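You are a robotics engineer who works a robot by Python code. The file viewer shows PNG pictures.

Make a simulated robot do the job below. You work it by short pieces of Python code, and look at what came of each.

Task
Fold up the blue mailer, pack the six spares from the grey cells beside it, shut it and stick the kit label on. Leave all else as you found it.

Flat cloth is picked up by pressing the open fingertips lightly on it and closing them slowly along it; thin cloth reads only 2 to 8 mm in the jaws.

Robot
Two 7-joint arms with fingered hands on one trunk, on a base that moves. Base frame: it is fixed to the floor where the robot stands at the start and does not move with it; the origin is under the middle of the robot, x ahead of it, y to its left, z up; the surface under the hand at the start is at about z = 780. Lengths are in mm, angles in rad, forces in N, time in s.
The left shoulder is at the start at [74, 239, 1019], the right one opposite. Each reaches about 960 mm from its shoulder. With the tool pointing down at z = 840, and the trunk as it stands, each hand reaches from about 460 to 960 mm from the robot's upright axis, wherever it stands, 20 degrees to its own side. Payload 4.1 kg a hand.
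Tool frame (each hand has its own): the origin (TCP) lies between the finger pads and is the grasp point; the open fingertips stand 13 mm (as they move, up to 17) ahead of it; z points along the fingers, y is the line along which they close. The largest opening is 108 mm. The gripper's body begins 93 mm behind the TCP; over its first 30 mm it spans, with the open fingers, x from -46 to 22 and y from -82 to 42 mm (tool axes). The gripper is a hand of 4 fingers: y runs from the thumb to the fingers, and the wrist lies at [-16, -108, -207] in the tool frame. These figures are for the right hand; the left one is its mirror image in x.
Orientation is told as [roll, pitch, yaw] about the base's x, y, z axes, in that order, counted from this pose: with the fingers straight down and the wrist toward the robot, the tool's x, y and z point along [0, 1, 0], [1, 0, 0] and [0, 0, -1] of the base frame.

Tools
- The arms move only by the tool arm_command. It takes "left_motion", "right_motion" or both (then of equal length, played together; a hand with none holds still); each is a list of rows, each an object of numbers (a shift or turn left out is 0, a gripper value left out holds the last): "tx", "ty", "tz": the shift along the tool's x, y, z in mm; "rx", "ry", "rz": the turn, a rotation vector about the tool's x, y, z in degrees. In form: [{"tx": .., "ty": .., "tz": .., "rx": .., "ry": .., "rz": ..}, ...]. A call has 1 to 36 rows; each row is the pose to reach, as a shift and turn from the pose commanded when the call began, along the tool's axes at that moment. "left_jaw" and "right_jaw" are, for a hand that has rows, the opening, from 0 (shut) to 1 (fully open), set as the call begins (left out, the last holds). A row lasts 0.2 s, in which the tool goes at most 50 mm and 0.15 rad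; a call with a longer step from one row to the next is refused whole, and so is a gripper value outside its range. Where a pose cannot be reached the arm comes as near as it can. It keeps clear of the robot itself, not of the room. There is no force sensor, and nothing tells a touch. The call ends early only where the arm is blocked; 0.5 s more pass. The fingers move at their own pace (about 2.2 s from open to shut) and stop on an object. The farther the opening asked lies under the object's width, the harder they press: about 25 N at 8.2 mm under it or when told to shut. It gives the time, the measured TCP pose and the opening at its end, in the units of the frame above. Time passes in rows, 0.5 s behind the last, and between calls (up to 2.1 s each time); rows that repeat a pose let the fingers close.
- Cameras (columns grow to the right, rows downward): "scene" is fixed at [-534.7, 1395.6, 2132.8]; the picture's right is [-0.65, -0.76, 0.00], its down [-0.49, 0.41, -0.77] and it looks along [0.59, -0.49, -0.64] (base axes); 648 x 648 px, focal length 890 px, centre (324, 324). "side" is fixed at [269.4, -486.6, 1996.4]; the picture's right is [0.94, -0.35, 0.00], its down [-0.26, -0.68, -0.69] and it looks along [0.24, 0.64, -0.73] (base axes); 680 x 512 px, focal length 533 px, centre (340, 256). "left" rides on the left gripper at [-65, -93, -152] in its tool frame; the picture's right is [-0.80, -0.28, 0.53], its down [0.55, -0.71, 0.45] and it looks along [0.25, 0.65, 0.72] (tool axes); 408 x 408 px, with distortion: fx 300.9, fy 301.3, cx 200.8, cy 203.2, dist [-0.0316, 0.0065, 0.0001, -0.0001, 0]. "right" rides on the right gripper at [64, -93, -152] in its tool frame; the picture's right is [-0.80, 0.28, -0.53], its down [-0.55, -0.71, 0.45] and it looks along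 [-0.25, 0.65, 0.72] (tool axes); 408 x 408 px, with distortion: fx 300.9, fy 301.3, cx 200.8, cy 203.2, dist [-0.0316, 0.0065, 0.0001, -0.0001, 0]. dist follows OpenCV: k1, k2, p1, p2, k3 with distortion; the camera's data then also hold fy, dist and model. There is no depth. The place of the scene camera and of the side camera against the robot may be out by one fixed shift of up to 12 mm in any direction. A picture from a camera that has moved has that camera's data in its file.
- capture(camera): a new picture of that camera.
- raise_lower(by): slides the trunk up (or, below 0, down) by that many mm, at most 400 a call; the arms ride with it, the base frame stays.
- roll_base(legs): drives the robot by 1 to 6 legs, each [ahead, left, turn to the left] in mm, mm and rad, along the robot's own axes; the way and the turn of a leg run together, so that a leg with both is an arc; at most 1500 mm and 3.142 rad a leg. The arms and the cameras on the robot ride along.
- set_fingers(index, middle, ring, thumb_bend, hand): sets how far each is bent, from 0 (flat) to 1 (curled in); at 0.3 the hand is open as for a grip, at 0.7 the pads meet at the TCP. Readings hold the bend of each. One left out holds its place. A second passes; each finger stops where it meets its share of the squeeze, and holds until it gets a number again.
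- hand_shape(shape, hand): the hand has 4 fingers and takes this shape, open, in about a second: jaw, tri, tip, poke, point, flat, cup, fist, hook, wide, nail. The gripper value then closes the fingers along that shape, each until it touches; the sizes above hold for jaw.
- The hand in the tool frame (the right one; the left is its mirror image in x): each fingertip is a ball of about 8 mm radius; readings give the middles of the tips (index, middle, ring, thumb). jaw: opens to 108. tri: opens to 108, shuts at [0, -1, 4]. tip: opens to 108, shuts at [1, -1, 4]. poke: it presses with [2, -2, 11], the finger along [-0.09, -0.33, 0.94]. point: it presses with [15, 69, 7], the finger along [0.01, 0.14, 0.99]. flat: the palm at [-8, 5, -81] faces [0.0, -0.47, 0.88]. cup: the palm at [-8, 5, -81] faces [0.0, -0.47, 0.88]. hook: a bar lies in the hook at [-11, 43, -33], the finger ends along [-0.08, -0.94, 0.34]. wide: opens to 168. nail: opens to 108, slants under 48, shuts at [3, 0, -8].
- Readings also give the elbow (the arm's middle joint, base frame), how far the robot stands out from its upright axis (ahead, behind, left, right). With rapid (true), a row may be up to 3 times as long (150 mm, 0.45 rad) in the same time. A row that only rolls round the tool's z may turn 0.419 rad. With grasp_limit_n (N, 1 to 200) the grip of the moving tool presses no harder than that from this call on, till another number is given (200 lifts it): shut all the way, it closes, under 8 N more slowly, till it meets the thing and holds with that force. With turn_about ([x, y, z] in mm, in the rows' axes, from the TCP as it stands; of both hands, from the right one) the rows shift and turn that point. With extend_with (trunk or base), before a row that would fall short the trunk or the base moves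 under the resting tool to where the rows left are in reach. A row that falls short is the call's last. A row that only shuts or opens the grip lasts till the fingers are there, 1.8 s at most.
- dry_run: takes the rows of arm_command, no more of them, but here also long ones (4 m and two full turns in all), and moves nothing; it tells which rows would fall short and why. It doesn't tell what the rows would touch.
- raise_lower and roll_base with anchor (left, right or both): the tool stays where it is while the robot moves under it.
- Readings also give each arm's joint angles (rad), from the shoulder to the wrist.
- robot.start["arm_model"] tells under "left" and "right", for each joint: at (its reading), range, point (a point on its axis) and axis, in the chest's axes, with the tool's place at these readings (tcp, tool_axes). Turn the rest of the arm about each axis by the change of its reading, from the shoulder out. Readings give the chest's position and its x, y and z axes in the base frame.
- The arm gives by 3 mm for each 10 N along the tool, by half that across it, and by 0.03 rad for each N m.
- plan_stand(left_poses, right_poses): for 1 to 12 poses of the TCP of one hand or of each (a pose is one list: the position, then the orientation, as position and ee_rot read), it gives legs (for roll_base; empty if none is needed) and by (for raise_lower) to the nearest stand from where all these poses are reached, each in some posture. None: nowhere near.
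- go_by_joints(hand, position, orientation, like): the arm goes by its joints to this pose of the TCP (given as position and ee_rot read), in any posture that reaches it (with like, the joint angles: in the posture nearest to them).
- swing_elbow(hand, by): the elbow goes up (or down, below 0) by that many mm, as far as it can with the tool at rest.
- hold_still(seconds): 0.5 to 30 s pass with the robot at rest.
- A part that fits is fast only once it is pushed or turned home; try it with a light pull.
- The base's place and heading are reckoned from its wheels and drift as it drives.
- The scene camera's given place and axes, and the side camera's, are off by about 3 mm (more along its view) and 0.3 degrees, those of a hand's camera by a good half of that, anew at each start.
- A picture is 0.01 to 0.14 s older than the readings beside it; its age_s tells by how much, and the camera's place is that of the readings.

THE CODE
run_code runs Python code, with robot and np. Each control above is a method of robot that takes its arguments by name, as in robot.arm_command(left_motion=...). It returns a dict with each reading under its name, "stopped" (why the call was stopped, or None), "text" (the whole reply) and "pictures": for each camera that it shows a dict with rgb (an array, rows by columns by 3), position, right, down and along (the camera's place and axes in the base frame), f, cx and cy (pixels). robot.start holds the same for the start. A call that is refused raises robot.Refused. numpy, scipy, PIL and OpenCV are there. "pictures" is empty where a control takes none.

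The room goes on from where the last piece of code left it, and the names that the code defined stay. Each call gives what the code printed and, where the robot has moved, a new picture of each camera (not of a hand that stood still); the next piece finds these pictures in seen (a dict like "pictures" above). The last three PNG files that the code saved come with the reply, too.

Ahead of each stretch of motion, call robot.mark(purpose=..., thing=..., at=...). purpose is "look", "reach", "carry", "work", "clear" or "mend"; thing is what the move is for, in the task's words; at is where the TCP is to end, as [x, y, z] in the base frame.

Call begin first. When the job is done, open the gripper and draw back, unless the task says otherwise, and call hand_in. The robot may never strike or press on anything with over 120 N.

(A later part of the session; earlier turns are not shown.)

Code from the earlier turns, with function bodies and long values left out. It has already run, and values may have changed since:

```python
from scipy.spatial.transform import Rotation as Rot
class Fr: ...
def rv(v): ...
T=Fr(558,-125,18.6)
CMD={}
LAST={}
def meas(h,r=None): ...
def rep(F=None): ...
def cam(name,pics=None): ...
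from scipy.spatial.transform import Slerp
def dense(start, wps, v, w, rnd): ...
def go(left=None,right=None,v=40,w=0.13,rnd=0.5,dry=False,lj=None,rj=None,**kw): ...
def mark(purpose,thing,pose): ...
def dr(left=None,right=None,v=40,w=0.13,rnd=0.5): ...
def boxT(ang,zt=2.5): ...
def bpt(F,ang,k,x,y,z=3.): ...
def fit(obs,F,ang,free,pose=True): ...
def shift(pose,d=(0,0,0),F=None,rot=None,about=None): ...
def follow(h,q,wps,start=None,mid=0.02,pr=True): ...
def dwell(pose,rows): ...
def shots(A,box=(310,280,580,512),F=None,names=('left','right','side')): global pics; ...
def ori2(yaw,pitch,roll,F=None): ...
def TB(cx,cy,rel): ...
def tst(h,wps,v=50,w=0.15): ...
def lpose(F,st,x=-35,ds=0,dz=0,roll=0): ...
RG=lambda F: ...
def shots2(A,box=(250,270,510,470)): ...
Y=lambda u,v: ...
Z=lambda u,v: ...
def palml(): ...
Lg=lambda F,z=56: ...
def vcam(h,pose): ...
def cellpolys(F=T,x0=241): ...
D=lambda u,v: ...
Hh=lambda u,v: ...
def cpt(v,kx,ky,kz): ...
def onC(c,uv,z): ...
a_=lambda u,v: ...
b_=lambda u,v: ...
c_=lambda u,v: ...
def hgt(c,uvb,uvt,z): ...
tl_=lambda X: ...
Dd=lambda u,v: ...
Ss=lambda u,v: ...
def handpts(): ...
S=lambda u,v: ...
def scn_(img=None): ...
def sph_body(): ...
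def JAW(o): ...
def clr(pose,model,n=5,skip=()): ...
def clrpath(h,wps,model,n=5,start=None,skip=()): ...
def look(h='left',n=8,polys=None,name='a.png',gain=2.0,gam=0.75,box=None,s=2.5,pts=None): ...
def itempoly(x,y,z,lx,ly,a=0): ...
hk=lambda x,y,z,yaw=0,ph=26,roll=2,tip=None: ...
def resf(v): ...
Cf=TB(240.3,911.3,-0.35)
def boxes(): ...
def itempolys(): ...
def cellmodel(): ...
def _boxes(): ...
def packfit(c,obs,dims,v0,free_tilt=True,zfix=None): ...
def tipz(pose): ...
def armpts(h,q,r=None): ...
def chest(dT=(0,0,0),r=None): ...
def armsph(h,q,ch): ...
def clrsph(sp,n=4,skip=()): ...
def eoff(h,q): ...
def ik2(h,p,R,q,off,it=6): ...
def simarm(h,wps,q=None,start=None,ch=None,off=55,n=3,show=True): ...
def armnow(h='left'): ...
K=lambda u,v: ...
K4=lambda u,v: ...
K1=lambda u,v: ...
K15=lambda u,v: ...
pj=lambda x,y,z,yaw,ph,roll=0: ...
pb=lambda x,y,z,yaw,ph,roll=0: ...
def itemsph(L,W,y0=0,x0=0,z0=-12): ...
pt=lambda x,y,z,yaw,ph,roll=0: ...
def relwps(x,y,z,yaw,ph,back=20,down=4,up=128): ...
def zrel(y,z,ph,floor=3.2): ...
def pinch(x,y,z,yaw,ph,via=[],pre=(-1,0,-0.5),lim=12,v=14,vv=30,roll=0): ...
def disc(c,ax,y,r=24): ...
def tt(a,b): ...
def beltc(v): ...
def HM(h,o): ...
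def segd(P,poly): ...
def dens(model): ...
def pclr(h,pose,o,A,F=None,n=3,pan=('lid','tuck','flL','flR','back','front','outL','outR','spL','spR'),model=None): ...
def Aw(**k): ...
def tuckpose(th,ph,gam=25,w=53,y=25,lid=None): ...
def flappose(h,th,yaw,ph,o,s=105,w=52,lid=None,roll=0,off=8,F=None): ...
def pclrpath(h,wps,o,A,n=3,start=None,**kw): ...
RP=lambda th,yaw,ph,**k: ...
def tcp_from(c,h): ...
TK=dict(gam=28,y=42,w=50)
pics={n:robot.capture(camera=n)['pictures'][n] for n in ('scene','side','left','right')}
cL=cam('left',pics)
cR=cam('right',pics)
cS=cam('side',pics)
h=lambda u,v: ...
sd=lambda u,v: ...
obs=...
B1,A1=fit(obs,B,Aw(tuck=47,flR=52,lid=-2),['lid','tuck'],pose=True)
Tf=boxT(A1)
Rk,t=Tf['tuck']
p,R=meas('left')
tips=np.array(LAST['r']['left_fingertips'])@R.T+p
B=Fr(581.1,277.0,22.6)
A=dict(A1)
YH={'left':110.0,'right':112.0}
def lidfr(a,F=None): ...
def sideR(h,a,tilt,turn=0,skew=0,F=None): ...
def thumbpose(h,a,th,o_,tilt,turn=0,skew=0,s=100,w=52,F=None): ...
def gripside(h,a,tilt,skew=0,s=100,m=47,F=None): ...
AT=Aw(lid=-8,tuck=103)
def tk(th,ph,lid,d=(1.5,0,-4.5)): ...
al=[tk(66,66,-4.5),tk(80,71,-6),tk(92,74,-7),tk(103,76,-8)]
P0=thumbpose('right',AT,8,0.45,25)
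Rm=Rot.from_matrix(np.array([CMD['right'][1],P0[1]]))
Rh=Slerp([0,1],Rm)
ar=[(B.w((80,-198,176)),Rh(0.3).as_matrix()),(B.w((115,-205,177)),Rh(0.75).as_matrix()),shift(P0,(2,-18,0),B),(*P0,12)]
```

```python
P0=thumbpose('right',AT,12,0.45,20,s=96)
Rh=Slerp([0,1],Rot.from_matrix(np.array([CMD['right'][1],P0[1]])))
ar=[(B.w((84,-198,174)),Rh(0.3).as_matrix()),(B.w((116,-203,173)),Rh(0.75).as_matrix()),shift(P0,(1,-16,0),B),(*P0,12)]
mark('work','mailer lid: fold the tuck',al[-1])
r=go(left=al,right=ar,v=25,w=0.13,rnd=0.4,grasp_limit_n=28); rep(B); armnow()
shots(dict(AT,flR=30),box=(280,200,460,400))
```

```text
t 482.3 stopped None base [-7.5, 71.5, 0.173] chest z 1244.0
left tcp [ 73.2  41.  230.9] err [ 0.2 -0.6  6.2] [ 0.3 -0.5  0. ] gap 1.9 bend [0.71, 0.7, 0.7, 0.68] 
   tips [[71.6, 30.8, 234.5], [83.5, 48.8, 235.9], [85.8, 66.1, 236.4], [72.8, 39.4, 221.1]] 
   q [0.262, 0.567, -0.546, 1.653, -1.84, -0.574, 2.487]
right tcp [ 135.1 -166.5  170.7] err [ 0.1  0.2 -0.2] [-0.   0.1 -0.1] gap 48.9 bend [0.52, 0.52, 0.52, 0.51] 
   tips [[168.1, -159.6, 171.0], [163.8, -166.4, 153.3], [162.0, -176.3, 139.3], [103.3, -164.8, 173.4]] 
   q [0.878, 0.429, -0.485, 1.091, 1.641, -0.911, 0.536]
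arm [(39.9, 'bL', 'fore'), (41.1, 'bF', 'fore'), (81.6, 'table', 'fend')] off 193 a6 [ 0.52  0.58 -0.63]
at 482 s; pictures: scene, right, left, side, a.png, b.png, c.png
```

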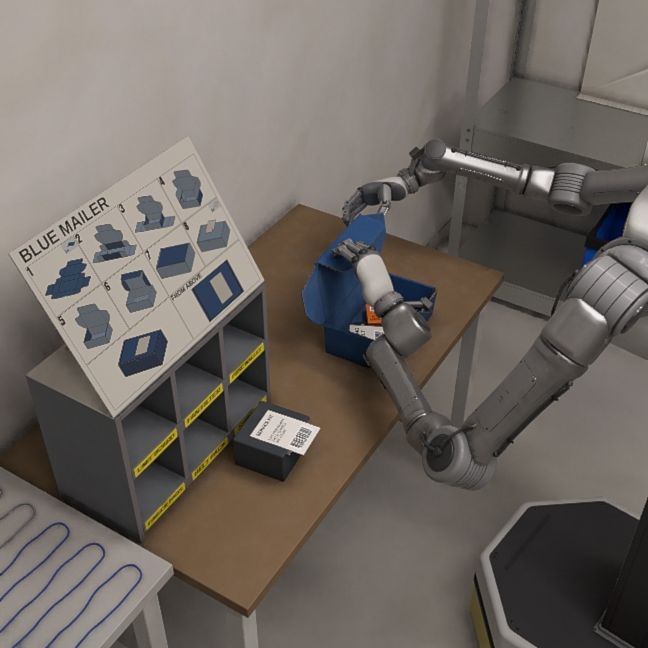

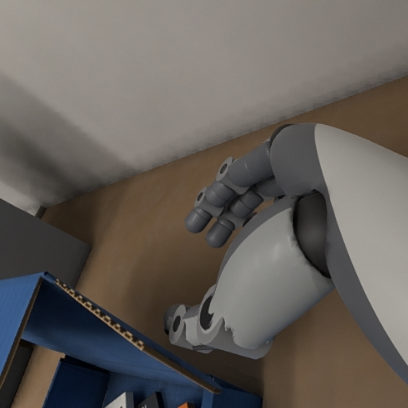

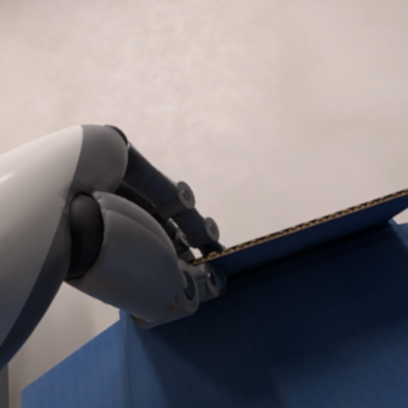

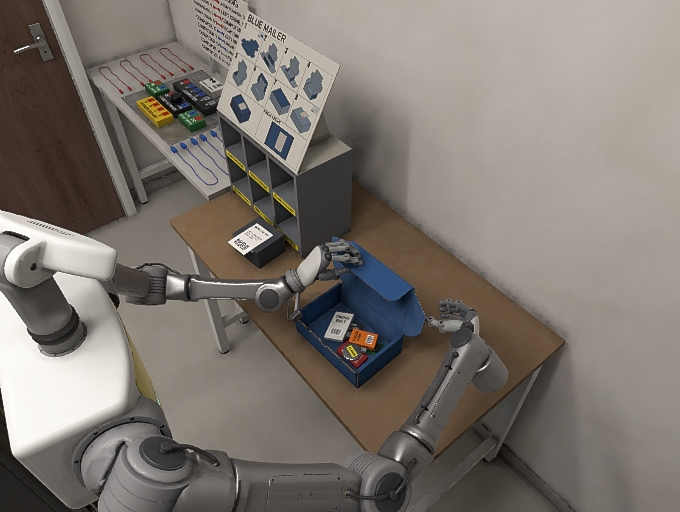

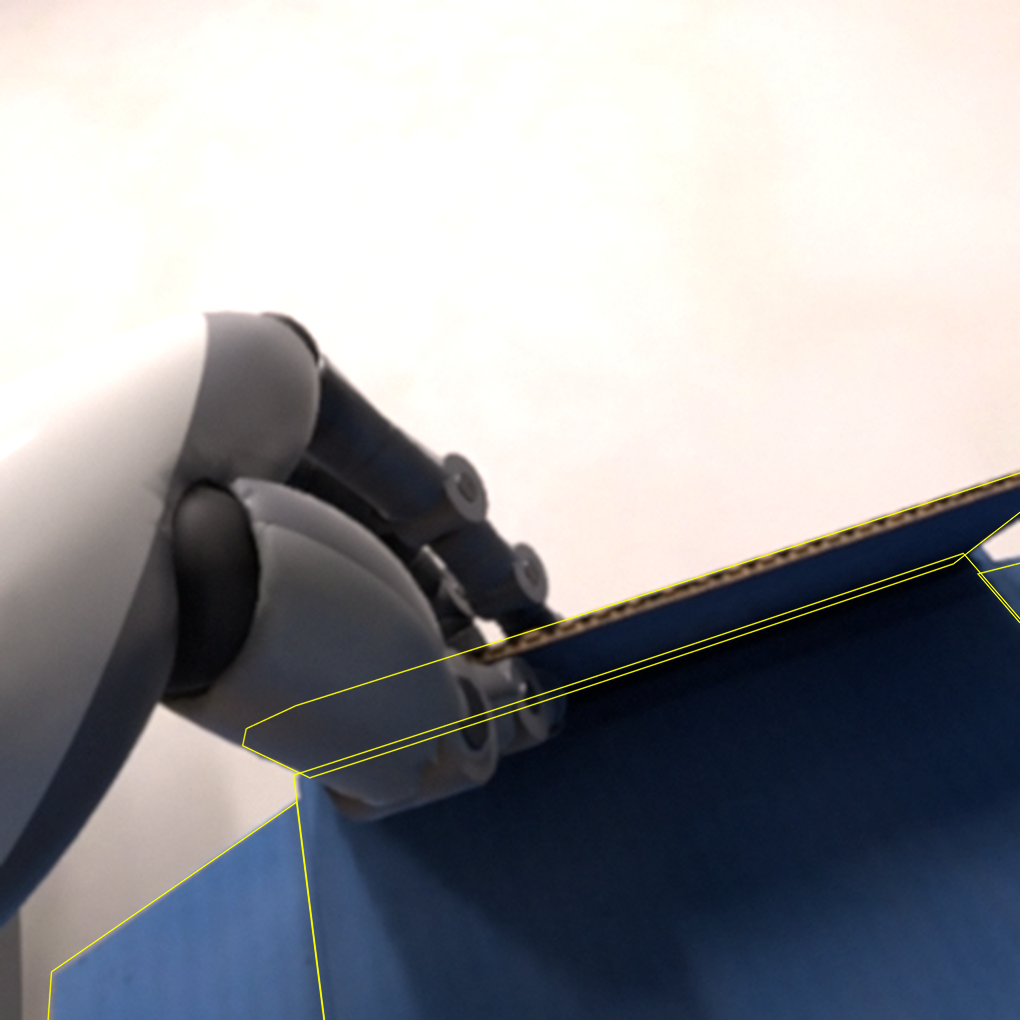

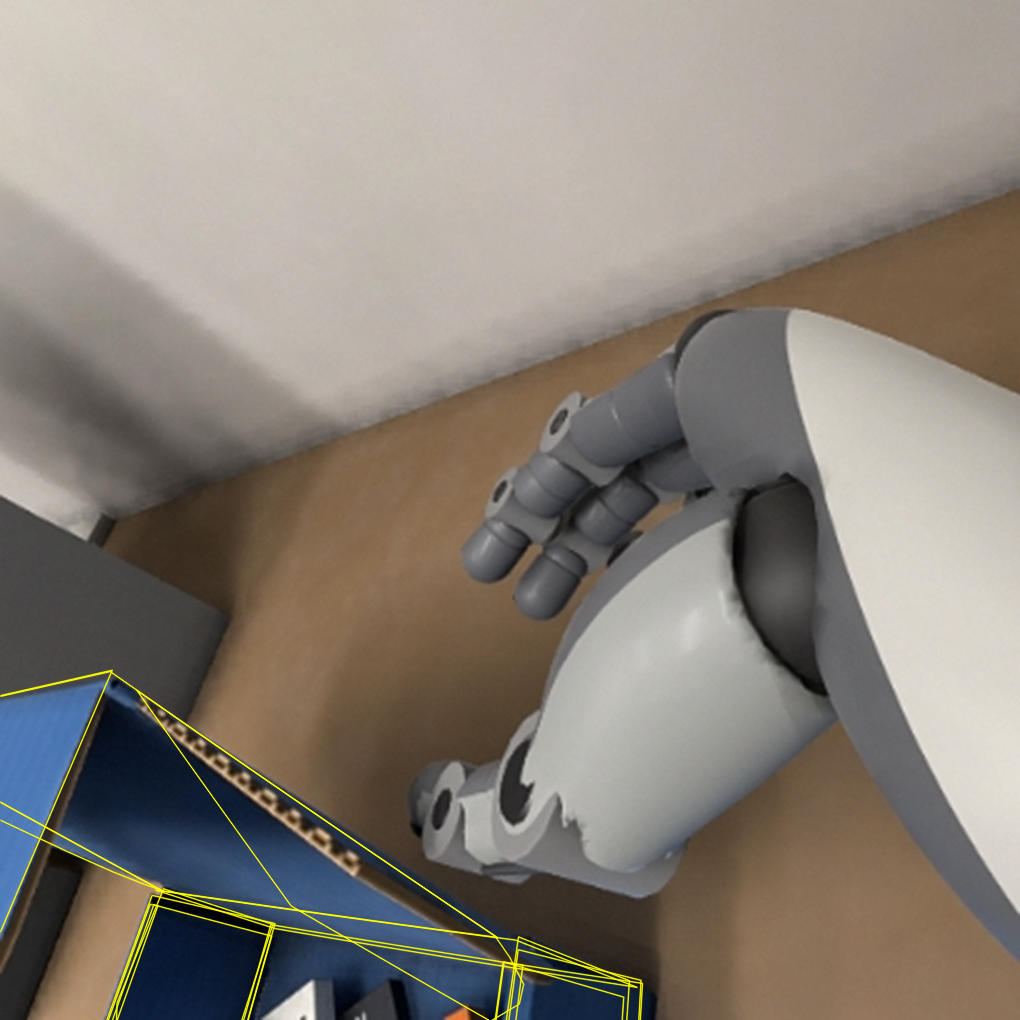

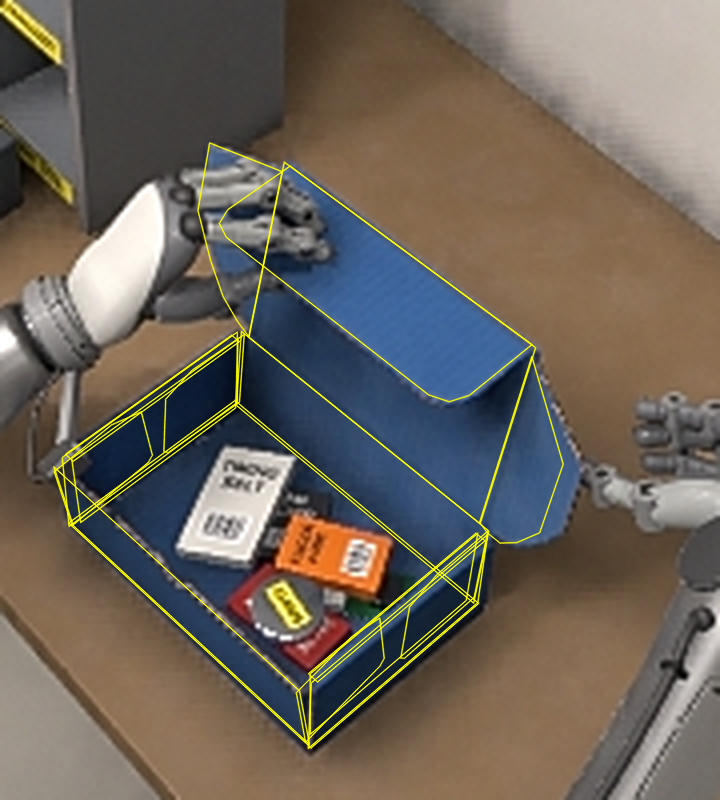

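```python
A=dict(AT); A['tuck']=104; A['lid']=-7.6
ar=[thumbpose('right',A,th,0.45,20,s=96,skew=sk,w=w_) for th,sk,w_ in ((25,1,52),(40,3,52),(55,5,52),(70,7,52),(85,8,52),(100,9,52))]
for P,th in zip(ar,(25,40,55,70,85,100)): print(th,pclr('right',P,0.45,dict(A,flR=th),n=3))
mark('work','mailer lid: fold the right flap',ar[-1])
r=go(right=ar,v=11,w=0.1,rnd=0.4); rep(B)
shots(dict(A,flR=98),box=(280,200,460,400))
```

```text
25 [(0.8, 'flR', 'tht+'), (46.3, 'lid', 'tht'), (69.5, 'tuck', 'tht')]
40 [(1.5, 'flR', 'tht'), (46.0, 'lid', 'tht'), (63.5, 'tuck', 'tht')]
55 [(2.0, 'flR', 'tht'), (33.5, 'lid', 'idx'), (53.4, 'tuck', 'idx')]
70 [(2.4, 'flR', 'tht'), (18.7, 'lid', 'idx'), (41.9, 'tuck', 'idx')]
85 [(2.5, 'flR', 'tht'), (5.6, 'lid', 'idx'), (33.9, 'tuck', 'idx')]
100 [(0.8, 'lid', 'idx'), (2.4, 'flR', 'idx'), (27.6, 'tuck', 'dip')]
t 484.8 stopped None base [-7.5, 71.5, 0.173] chest z 1243.0
left tcp [ 71.4  42.5 230.2] err [-1.6  0.9  5.5] [-0.  -0.9 -0.1] gap 0.1 bend [0.71, 0.7, 0.7, 0.68] 
   tips [[70.6, 32.7, 233.7], [78.7, 46.6, 235.3], [84.0, 67.6, 235.7], [70.8, 40.4, 219.7]] 
   q [0.262, 0.569, -0.55, 1.649, -1.848, -0.581, 2.498]
right tcp [  85.9 -112.9  185. ] err [ 1.1 -0.9 -1.1] [0.  0.1 0.1] gap 51.0 bend [0.52, 0.52, 0.52, 0.51] 
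   tips [[118.0, -104.2, 190.5], [116.9, -110.9, 172.3], [117.9, -120.6, 158.1], [50.6, -113.0, 182.7]] 
   q [0.737, 0.456, -0.525, 1.428, 1.557, -0.785, 0.595]
at 485 s; pictures: scene, right, side, a.png, b.png, c.png
```

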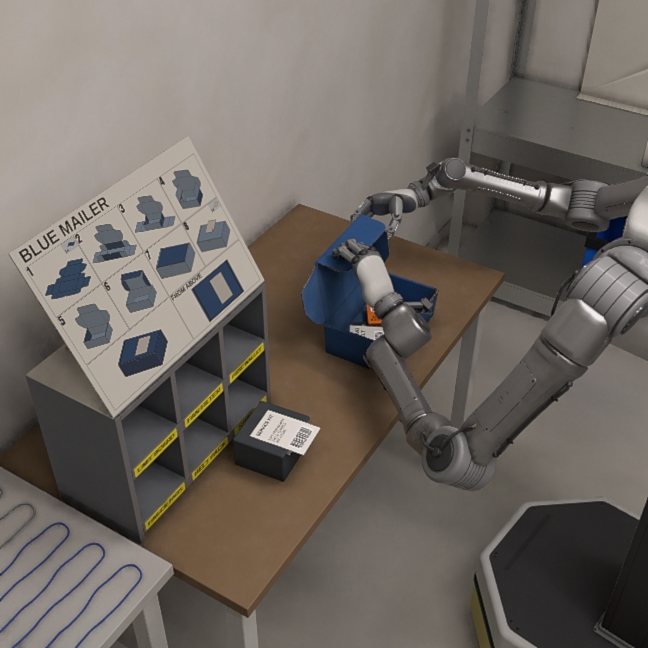

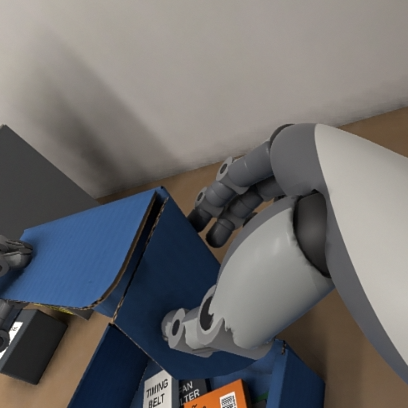

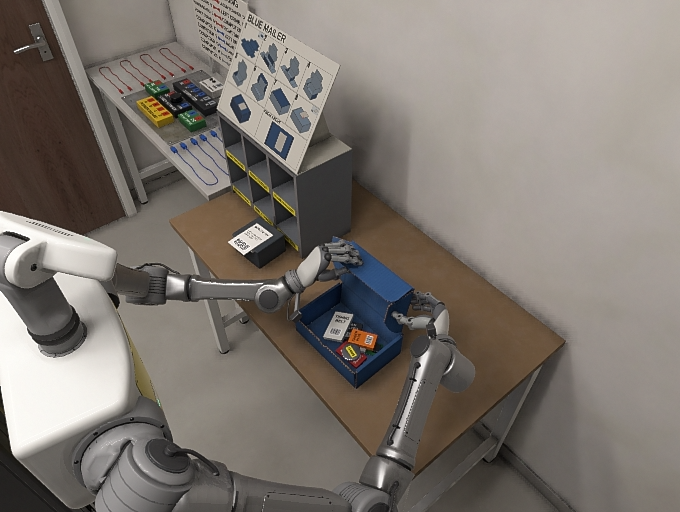

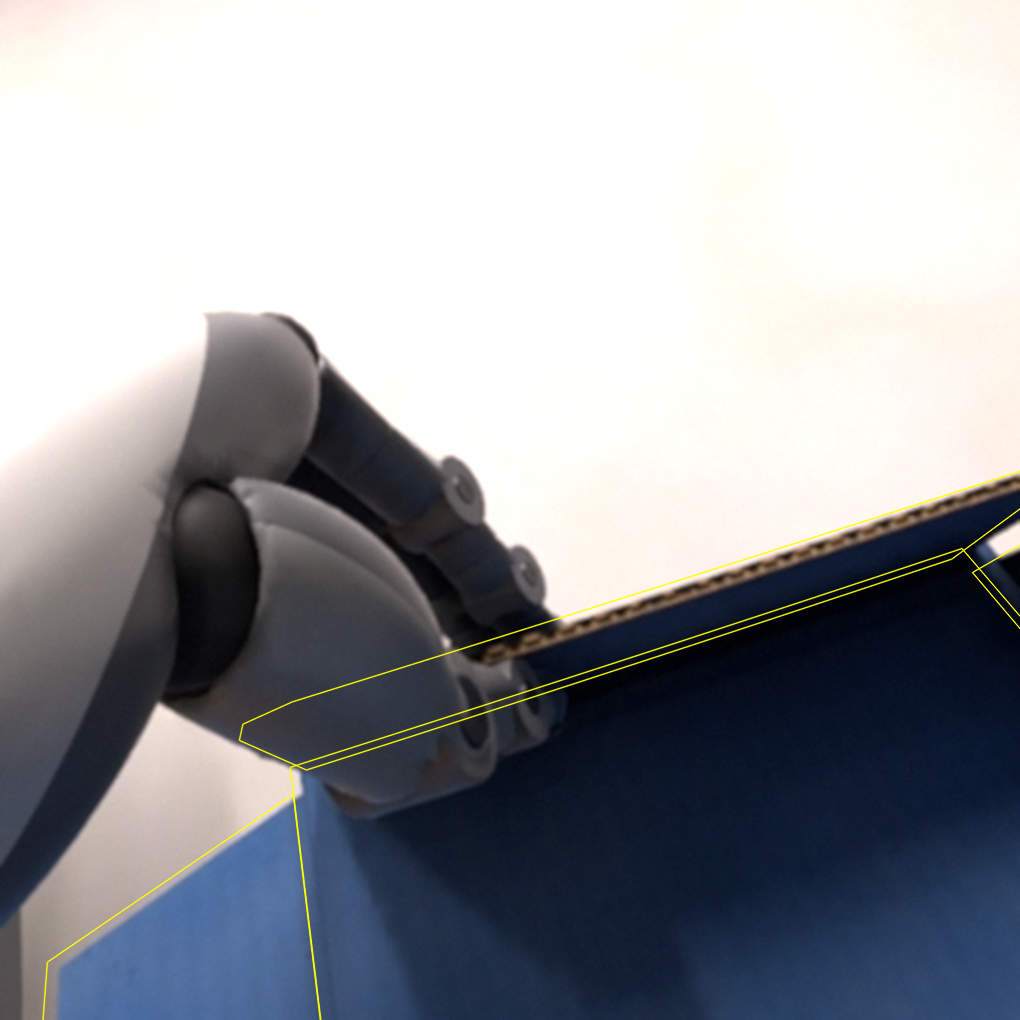

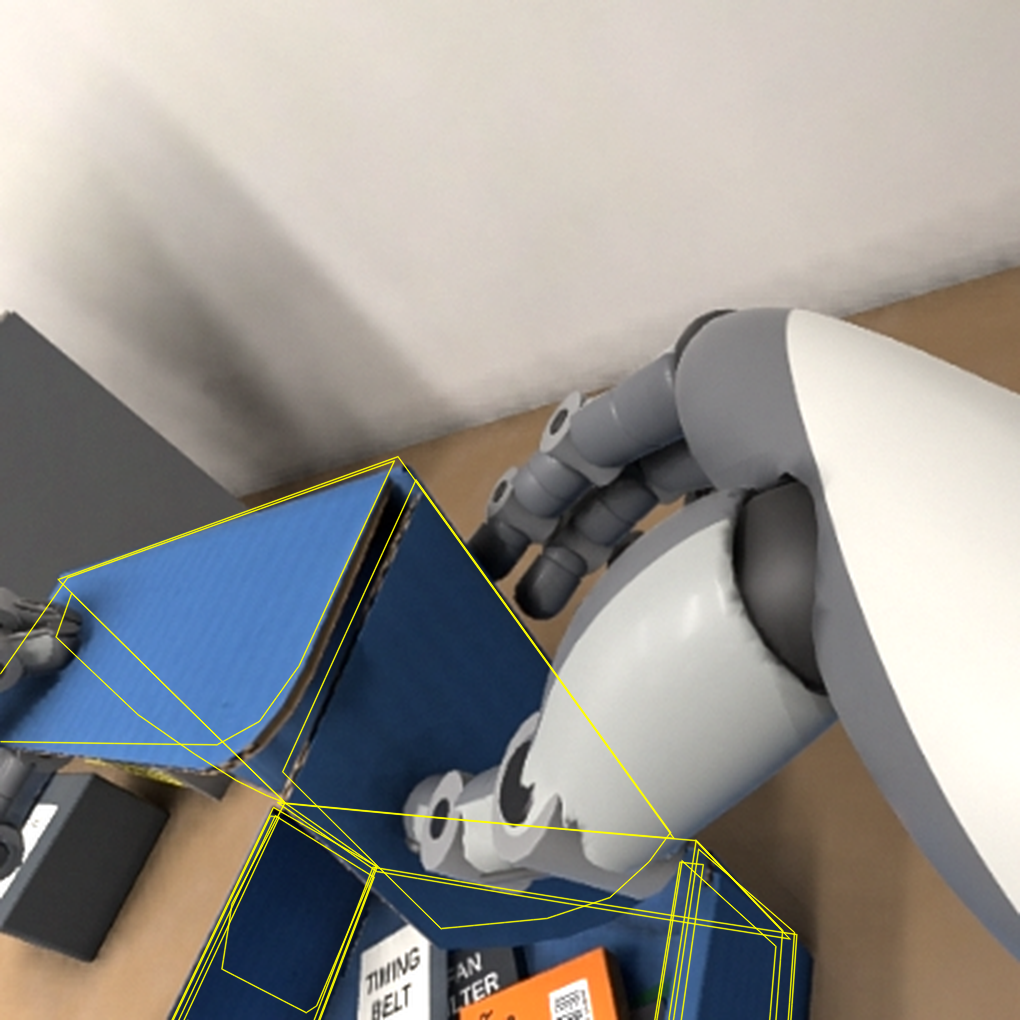

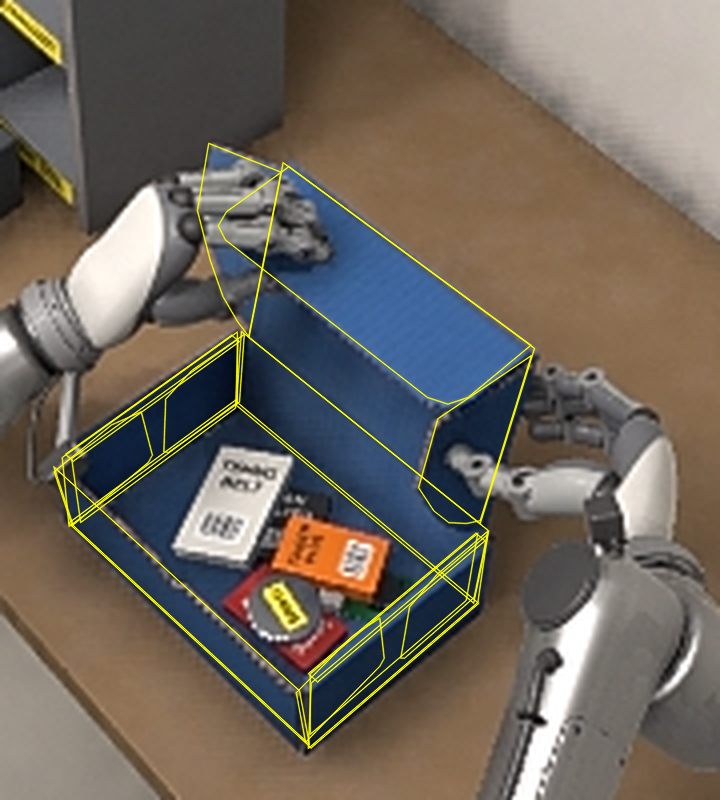

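```python
Bn=Fr(*B.w((-2,-1.5,0))[:2],np.degrees(B.a)-0.4); B=Bn
G=gripside('right',A,20,9,s=96,m=46)
mid=(CMD['right'][0]*0.4+G[0]*0.6+lidfr(A)[3]*2.5,G[1])
print(B.l(G[0]),pclr('right',G,0.05,dict(A,flR=177),n=4))
r=go(right=[(*mid,13),(*G,9),dwell(G,2)],rnd=0.3,rj=0,grasp_limit_n=35); rep(B)
shots(dict(A,flR=175),box=(280,200,460,400))
```

```text
[101.7547419  -66.         174.20329889] [(-1.5, 'lid', 'idx'), (1.0, 'flR', 'tht'), (17.3, 'tuck', 'thm+'), (63.5, 'back', 'rng')]
t 486.9 stopped None base [-7.5, 71.5, 0.173] chest z 1242.9
left tcp [ 73.2  42.9 229.7] err [-1.5 -0.7  5. ] [ 0.1 -1.  -0.2] gap 0.5 bend [0.71, 0.7, 0.7, 0.68] 
   tips [[72.4, 33.0, 233.2], [81.4, 48.2, 233.8], [85.7, 68.0, 235.3], [73.5, 40.2, 220.6]] 
   q [0.264, 0.572, -0.552, 1.651, -1.85, -0.581, 2.499]
right tcp [103.4 -66.  174.2] err [ 1.6 -0.  -0. ] [ 0.1  0.4 -0. ] gap 12.7 bend [0.7, 0.71, 0.71, 0.61] 
   tips [[110.1, -58.6, 181.2], [107.5, -66.2, 162.9], [106.3, -74.5, 147.7], [88.7, -66.4, 174.6]] 
   q [0.766, 0.374, -0.569, 1.372, 1.485, -0.731, 0.627]
at 487 s; pictures: scene, right, side, a.png, b.png, c.png
```

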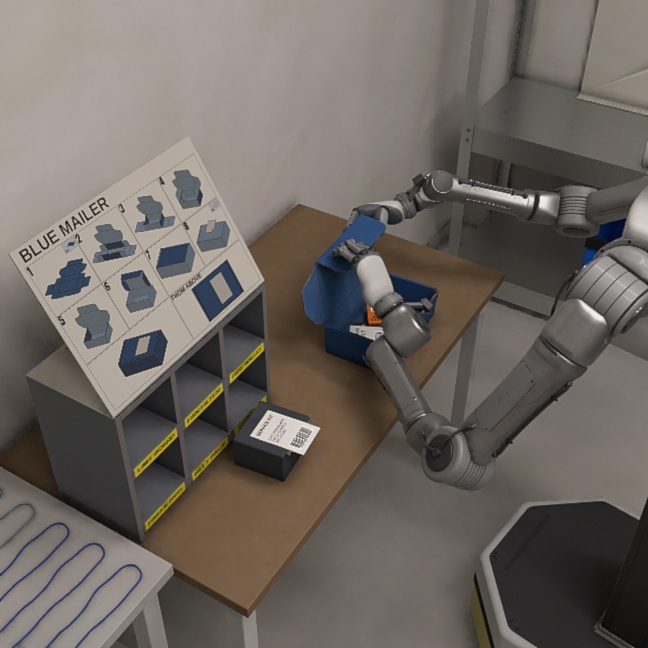

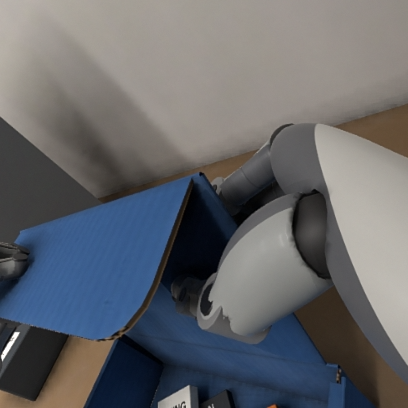

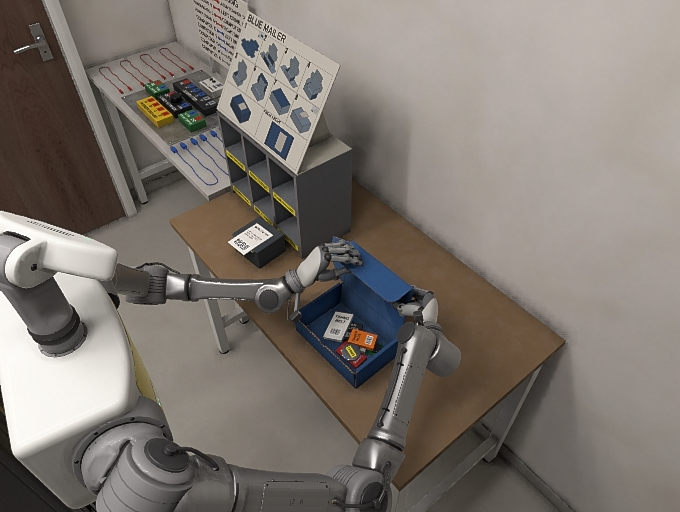

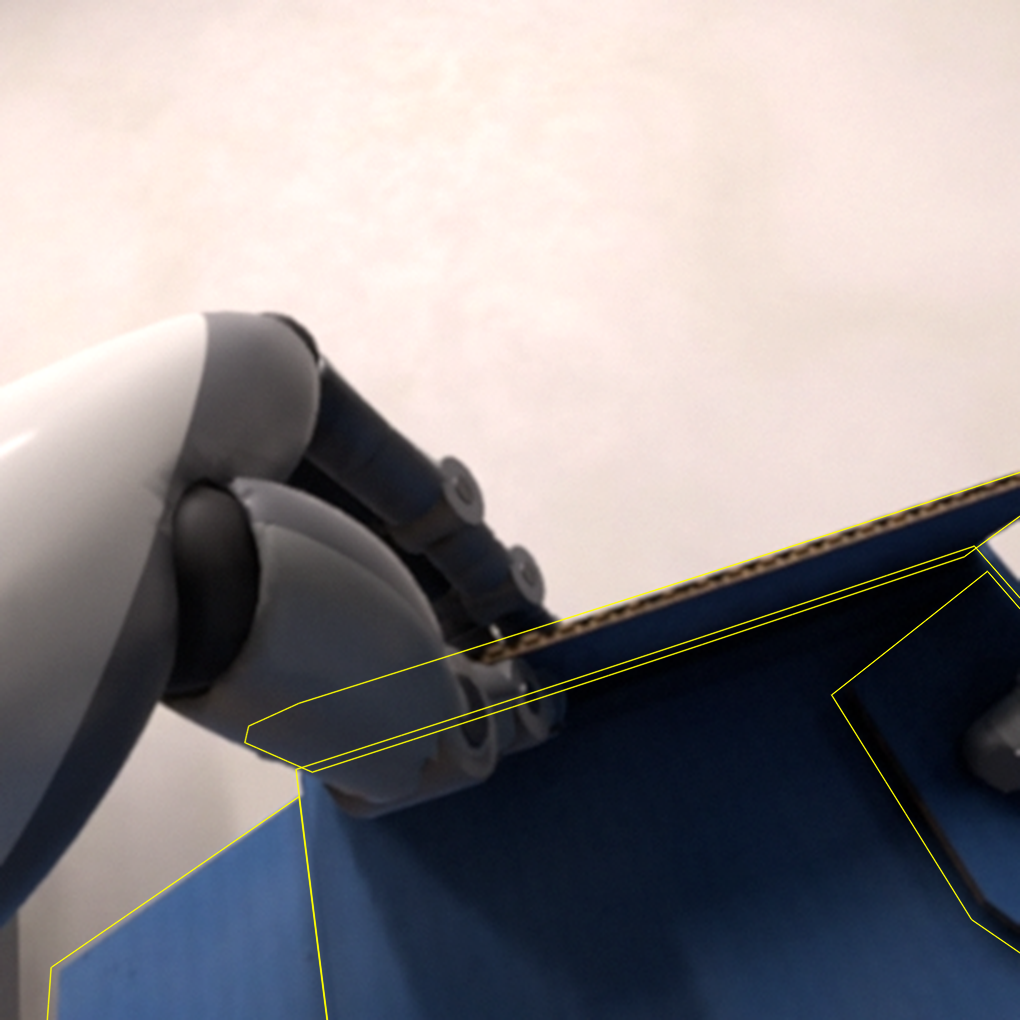

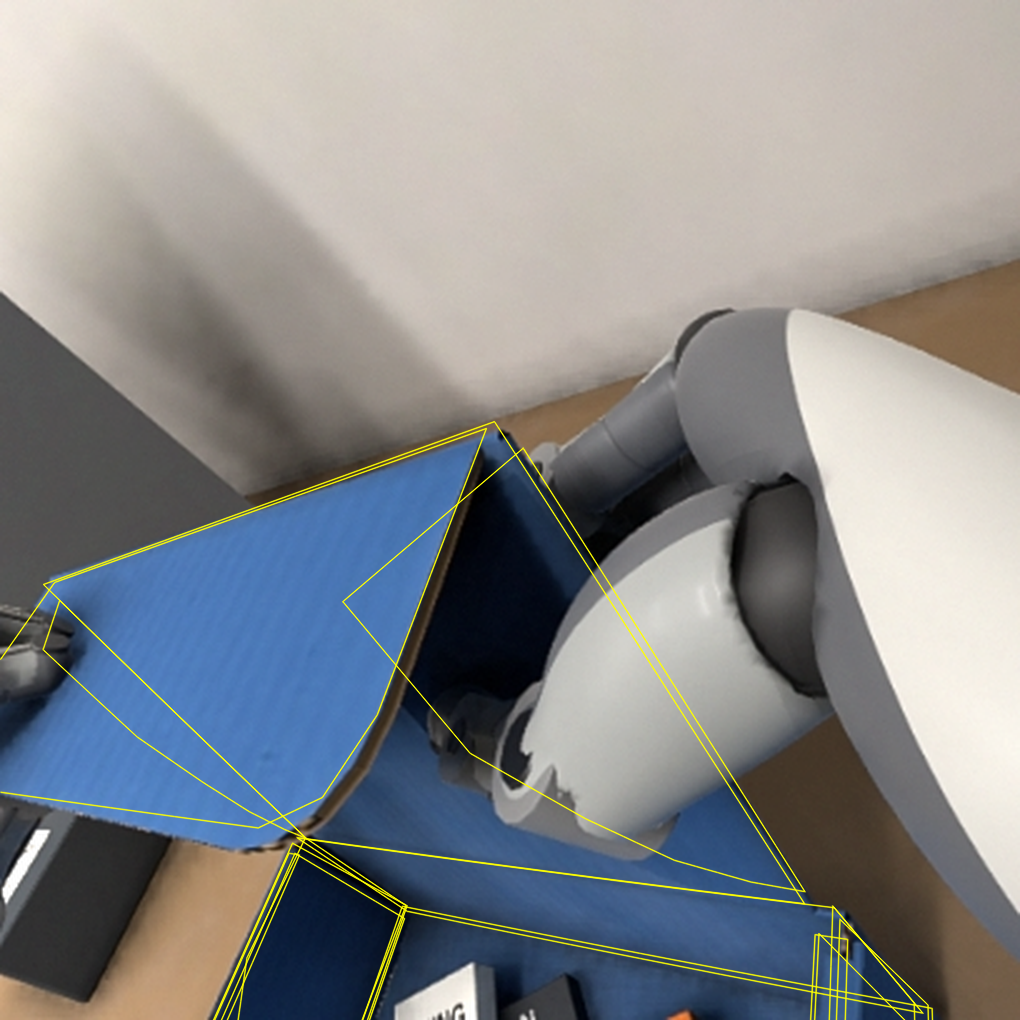

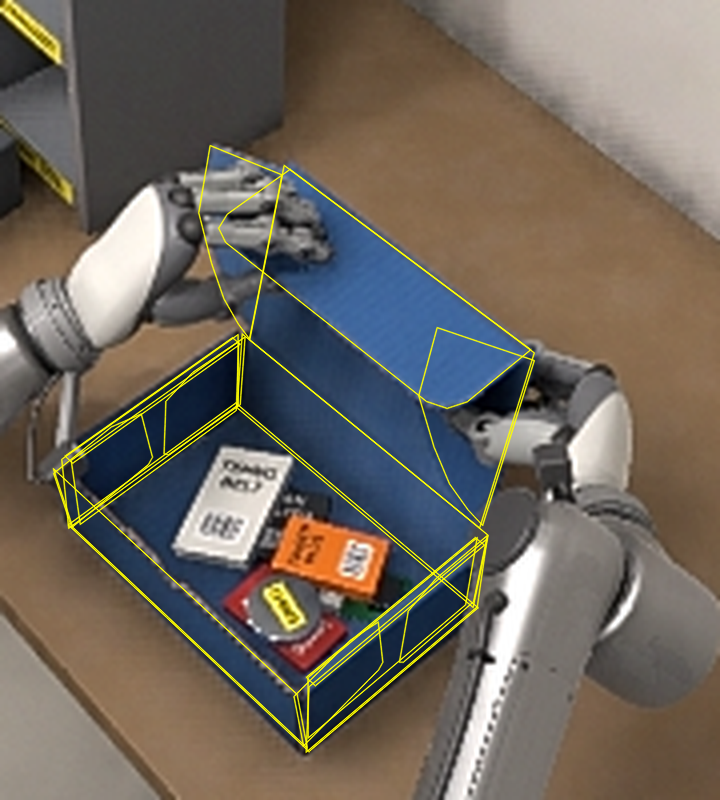

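```python
_b0=_boxes
def cardbox():
    b=_b0(); b['card']=(Cf,(-12,-215,325),(200,215,640)); return b
_boxes=cardbox
for lid in (-6,4,10):
  a=dict(A,lid=lid,tuck=50,flR=171)
  for tilt,turn in ((20,0),(20,20),(35,0),(35,15),(35,25),(50,10),(50,25)):
    P=thumbpose('left',a,-14,0.45,tilt,turn,s=96); 
    c=[x for x in clr(P,JAW(0.45),8,skip=('lid','bB','bL','bF','bR','table'))][:2]
    P2=thumbpose('left',a,5,0.45,tilt,turn,s=96)
    print(lid,tilt,turn,c,pclr('left',P,0.45,dict(a,flL=-3),n=1),pclr('left',P2,0.45,dict(a,flL=5),n=1),T.l(P[0]+P[1]@[16,-108,-207]).round())
```

```text
-6 20 0 [(-15.9, 'wRR', 'ring'), (-6.9, 'f1', 'ring')] [(-0.0, 'flL', 'thi')] [(-6.6, 'flL', 'thi')] [183. 735. 242.]
-6 20 20 [(30.2, 'wRR', 'ring'), (32.4, 'f1', 'palm')] [(-5.7, 'flL', 'thi')] [(-9.6, 'flL', 'thi')] [122. 693. 253.]
-6 35 0 [(-16.7, 'wRR', 'hous'), (1.8, 'card', 'wrist')] [(-1.7, 'flL', 'thi+')] [(-7.4, 'flL', 'thi')] [193. 713. 291.]
-6 35 15 [(20.1, 'wRR', 'ring'), (30.2, 'card', 'hous')] [(-8.6, 'flL', 'thi+')] [(-11.3, 'flL', 'thi')] [151. 685. 299.]
-6 35 25 [(37.7, 'f1', 'palm'), (37.8, 'wRR', 'palm')] [(-11.3, 'flL', 'thi+')] [(-9.2, 'flL', 'thi')] [128. 661. 303.]
-6 50 10 [(10.9, 'card', 'hous'), (17.8, 'top', 'hous')] [(-7.4, 'flL', 'thi+')] [(-9.7, 'flL', 'thi')] [180. 663. 338.]
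-6 50 25 [(44.5, 'card', 'hous'), (46.9, 'wRR', 'palm')] [(-11.7, 'flL', 'thi+')] [(-10.6, 'flL', 'thi')] [152. 631. 343.]
4 20 0 [(0.4, 'wRR', 'ring'), (5.5, 'f1', 'ring')] [(-0.0, 'flL', 'thi')] [(-6.6, 'flL', 'thi')] [156. 733. 235.]
4 20 20 [(35.1, 'f1', 'palm'), (35.6, 'wRR', 'palm')] [(-5.7, 'flL', 'thi')] [(-9.6, 'flL', 'thi')] [ 94. 692. 234.]
4 35 0 [(10.0, 'wRR', 'ring'), (28.7, 'top', 'hous')] [(-1.7, 'flL', 'thi+')] [(-7.4, 'flL', 'thi')] [157. 711. 285.]
4 35 15 [(38.6, 'wRR', 'palm'), (41.2, 'f1', 'palm')] [(-8.6, 'flL', 'thi+')] [(-11.3, 'flL', 'thi')] [114. 683. 285.]
4 35 25 [(39.2, 'wRR', 'palm'), (40.2, 'f1', 'palm')] [(-11.3, 'flL', 'thi+')] [(-9.2, 'flL', 'thi')] [ 91. 659. 285.]
4 50 10 [(40.5, 'card', 'hous'), (44.7, 'wRR', 'ring')] [(-7.4, 'flL', 'thi+')] [(-9.7, 'flL', 'thi')] [136. 660. 328.]
4 50 25 [(48.6, 'wRR', 'palm'), (57.5, 'f1', 'mcp')] [(-11.7, 'flL', 'thi+')] [(-10.6, 'flL', 'thi')] [107. 628. 328.]
10 20 0 [(13.1, 'wRR', 'ring'), (15.9, 'f1', 'ring')] [(-0.0, 'flL', 'thi')] [(-6.6, 'flL', 'thi')] [140. 732. 228.]
10 20 20 [(35.9, 'f1', 'palm'), (36.3, 'wRR', 'palm')] [(-5.7, 'flL', 'thi')] [(-9.6, 'flL', 'thi')] [ 78. 691. 221.]
10 35 0 [(23.7, 'wRR', 'ring'), (41.3, 'f1', 'palm')] [(-1.7, 'flL', 'thi+')] [(-7.4, 'flL', 'thi')] [136. 710. 278.]
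10 35 15 [(41.1, 'wRR', 'palm'), (43.0, 'f1', 'palm')] [(-8.6, 'flL', 'thi+')] [(-11.3, 'flL', 'thi')] [ 94. 682. 273.]
10 35 25 [(41.3, 'wRR', 'palm'), (42.3, 'f1', 'palm')] [(-11.3, 'flL', 'thi+')] [(-9.2, 'flL', 'thi')] [ 70. 657. 271.]
10 50 10 [(52.4, 'wRR', 'palm'), (59.9, 'card', 'ring')] [(-7.4, 'flL', 'thi+')] [(-9.7, 'flL', 'thi')] [110. 659. 318.]
10 50 25 [(50.3, 'wRR', 'palm'), (60.1, 'f1', 'mcp')] [(-11.7, 'flL', 'thi+')] [(-10.6, 'flL', 'thi')] [ 82. 627. 315.]
at 487 s; pictures: none, as the robot has not moved
```

```python
A['lid']=-6.3; A['flR']=171
def lidrot(pose,deg,d=(0,0,0)):
    o,u,yv,n=lidfr(A); return shift(shift(pose,rot=(0,-deg,0),F=B,about=o),d,B)
RG0=CMD['right']
A6=dict(A,lid=6,tuck=50)
PL0=thumbpose('left',A6,-24,0.45,26,12,s=96)
x,y,z=B.l(CMD['left'][0])
tkR=lambda ph,g: ori2(1,ph,0,B)@rv([0,-np.radians(g),0])
Rl=Slerp([0,1],Rot.from_matrix(np.array([tkR(42,34),PL0[1]])))
wl=[(B.w((x-2,y,z+10)),tkR(74,28),4),(B.w((30,55,262)),tkR(62,29),22),(B.w((-15,110,285)),tkR(42,34)),(B.w((25,205,250)),Rl(0.4).as_matrix()),(B.w((100,215,200)),Rl(0.85).as_matrix()),shift(PL0,(2,24,4),B),(*PL0,14)]
print(B.l(PL0[0]))
for a in (dict(A,tuck=52),dict(A6,lid=0),A6): print(pclrpath('left',wl[2:],0.45,a,start=wl[1][:2]))
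print(clrpath('left',wl,JAW(0.45),3,skip=('lid',)))
for off in (130,193): simarm('left',wl,off=off)
wr=[dwell(shift(RG0,(0,0,-2),B),1),(*shift(RG0,(0,0,-2.5),B),0.12),(*lidrot(RG0,6,(0,0,-2.5)),2),(*lidrot(RG0,12.3,(0,0,-2.5)),2),dwell(lidrot(RG0,12.3,(0,0,-2.5)),5)]
wr[0]=(*shift(RG0,(0,0,-2),B),1)
print(dense(CMD['left'],wl,35,0.13,0.5)[2],dense(CMD['right'],wr,35,0.13,0.5)[2]); print(dr(left=wl,right=wr,v=35))
```

```text
[141.79504118 162.28979465 181.86510499]
[(-10.2, 'flL', 'tht+'), (-3.4, 'tuck', 'rng'), (36.2, 'lid', 'tht')]
[(-9.3, 'flL', 'thi+'), (-3.6, 'tuck', 'rng'), (39.4, 'lid', 'tht')]
[(-1.6, 'flL', 'thi+'), (10.0, 'tuck', 'mid'), (44.2, 'lid', 'tht')]
[(2.0, 'wRR', 'palm'), (10.5, 'f1', 'palm'), (46.2, 'bF', 'wrist')]
  q [0.66, -0.15, 1.15, 1.54, -2.53, 1.44, 2.99] a6 [-0.14, 0.35, -0.93] elbow [-372.0, -412.0, 165.0] err 2.3 [(54.0, 'bL', 'fore'), (54.1, 'bF', 'fore'), (74.2, 'label', 'fore')]
  q [0.29, 0.79, -0.35, 1.79, 0.75, -0.5, 1.37] a6 [-0.58, -0.81, -0.1] elbow [-434.0, -88.0, 210.0] err 0.0 [(38.7, 'bL', 'fore'), (40.0, 'bF', 'fore'), (70.7, 'wRR', 'wcap')]
19.502616122349366 23.96891669494087
n=24 every row is in reach
at 487 s; pictures: scene, side
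```

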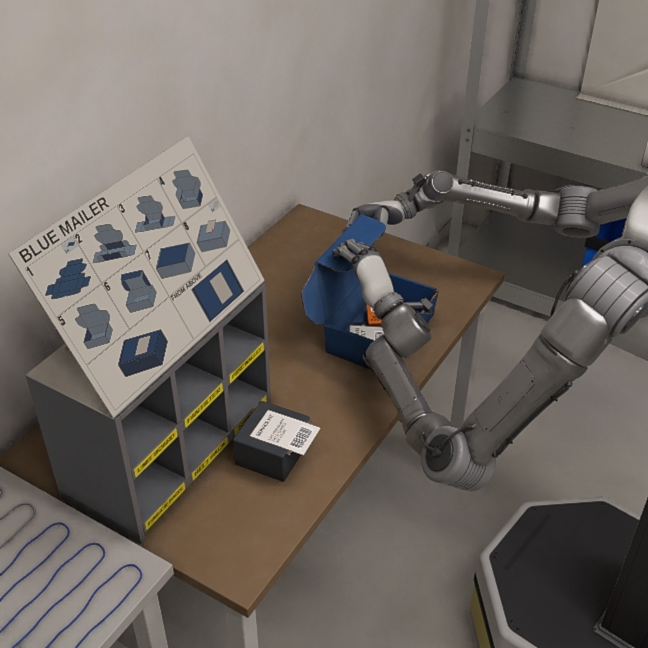

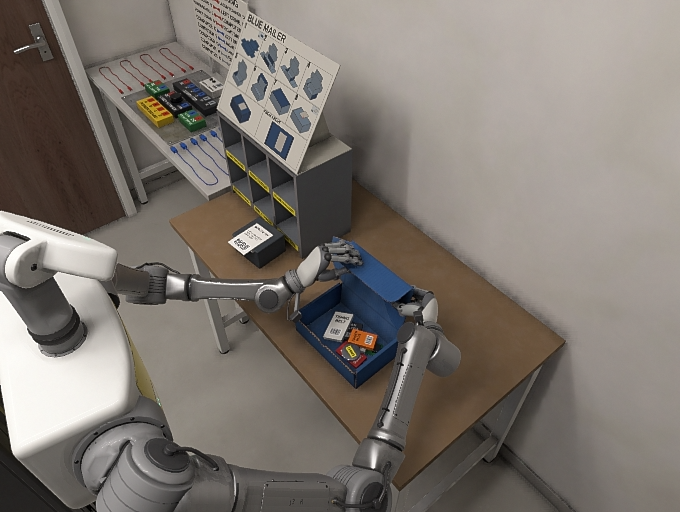

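```python
w1=[(B.w((x-2,y,z+10)),tkR(74,28),4),(B.w((35,50,258)),tkR(62,28),20),(B.w((-5,75,278)),tkR(48,28),30),(B.w((-15,125,285)),tkR(32,32))]
print(clrpath('left',w1,JAW(0.45),3,skip=('lid',)),pclr('left',w1[-1],0.45,dict(A,tuck=55)),pclr('left',w1[-1],0.45,A6))
for off in (170,210): simarm('left',w1,off=off)
mark('clear','mailer lid: tuck',w1[-1])
r=go(left=w1,right=[(*shift(RG0,(0,0,-2.5),B),1.2),dwell(shift(RG0,(0,0,-2.5),B),8)],v=35,lj=0.45,grasp_limit_n=40); rep(B); armnow()
shots(dict(A,tuck=50),box=(280,200,460,400))
```

```text
[(46.2, 'bF', 'wrist'), (47.6, 'bL', 'wrist'), (101.2, 'bB', 'thi')] [(48.5, 'tuck', 'mid'), (105.8, 'lid', 'rng'), (107.3, 'flL', 'rng')] [(24.5, 'tuck', 'idx'), (79.6, 'lid', 'mid'), (84.4, 'flL', 'rng')]
  q [0.14, 0.55, -0.27, 2.46, 0.1, -1.13, 1.0] a6 [-0.43, -0.76, -0.48] elbow [-492.0, -147.0, 140.0] err 0.0 [(42.8, 'bL', 'fend'), (44.0, 'bF', 'fend'), (78.2, 'table', 'fend')]
  q [0.15, 0.68, -0.35, 2.45, 0.05, -1.08, 1.17] a6 [-0.43, -0.66, -0.61] elbow [-485.0, -107.0, 169.0] err 0.0 [(36.3, 'bL', 'fore'), (37.6, 'bF', 'fore'), (73.0, 'table', 'fend')]
t 491.2 stopped None base [-7.5, 71.5, 0.173] chest z 1243.2
left tcp [-14.8 126.  285.3] err [0.2 1.  0.3] [-0.2 -0.  -0.2] gap 48.7 bend [0.52, 0.52, 0.52, 0.52] 
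   tips [[12.0, 116.3, 303.4], [16.9, 131.9, 295.0], [20.1, 149.4, 290.8], [-39.6, 126.3, 264.9]] 
   q [0.204, 0.918, -0.504, 2.445, -0.054, -1.009, 1.47]
right tcp [103.3 -66.4 174.5] err [ 1.6 -0.4  2.8] [0.  0.2 0.1] gap 5.7 bend [0.71, 0.72, 0.72, 0.58] 
   tips [[106.1, -60.3, 179.5], [104.9, -66.9, 165.1], [102.9, -77.0, 149.0], [85.3, -66.8, 175.7]] 
   q [0.764, 0.374, -0.567, 1.37, 1.487, -0.731, 0.623]
arm [(245.7, 'bF', 'fend'), (247.7, 'bL', 'fend'), (258.8, 'lid', 'wcap')] off 268 a6 [-0.39 -0.44 -0.81]
at 491 s; pictures: scene, right, left, side, a.png, b.png, c.png
```

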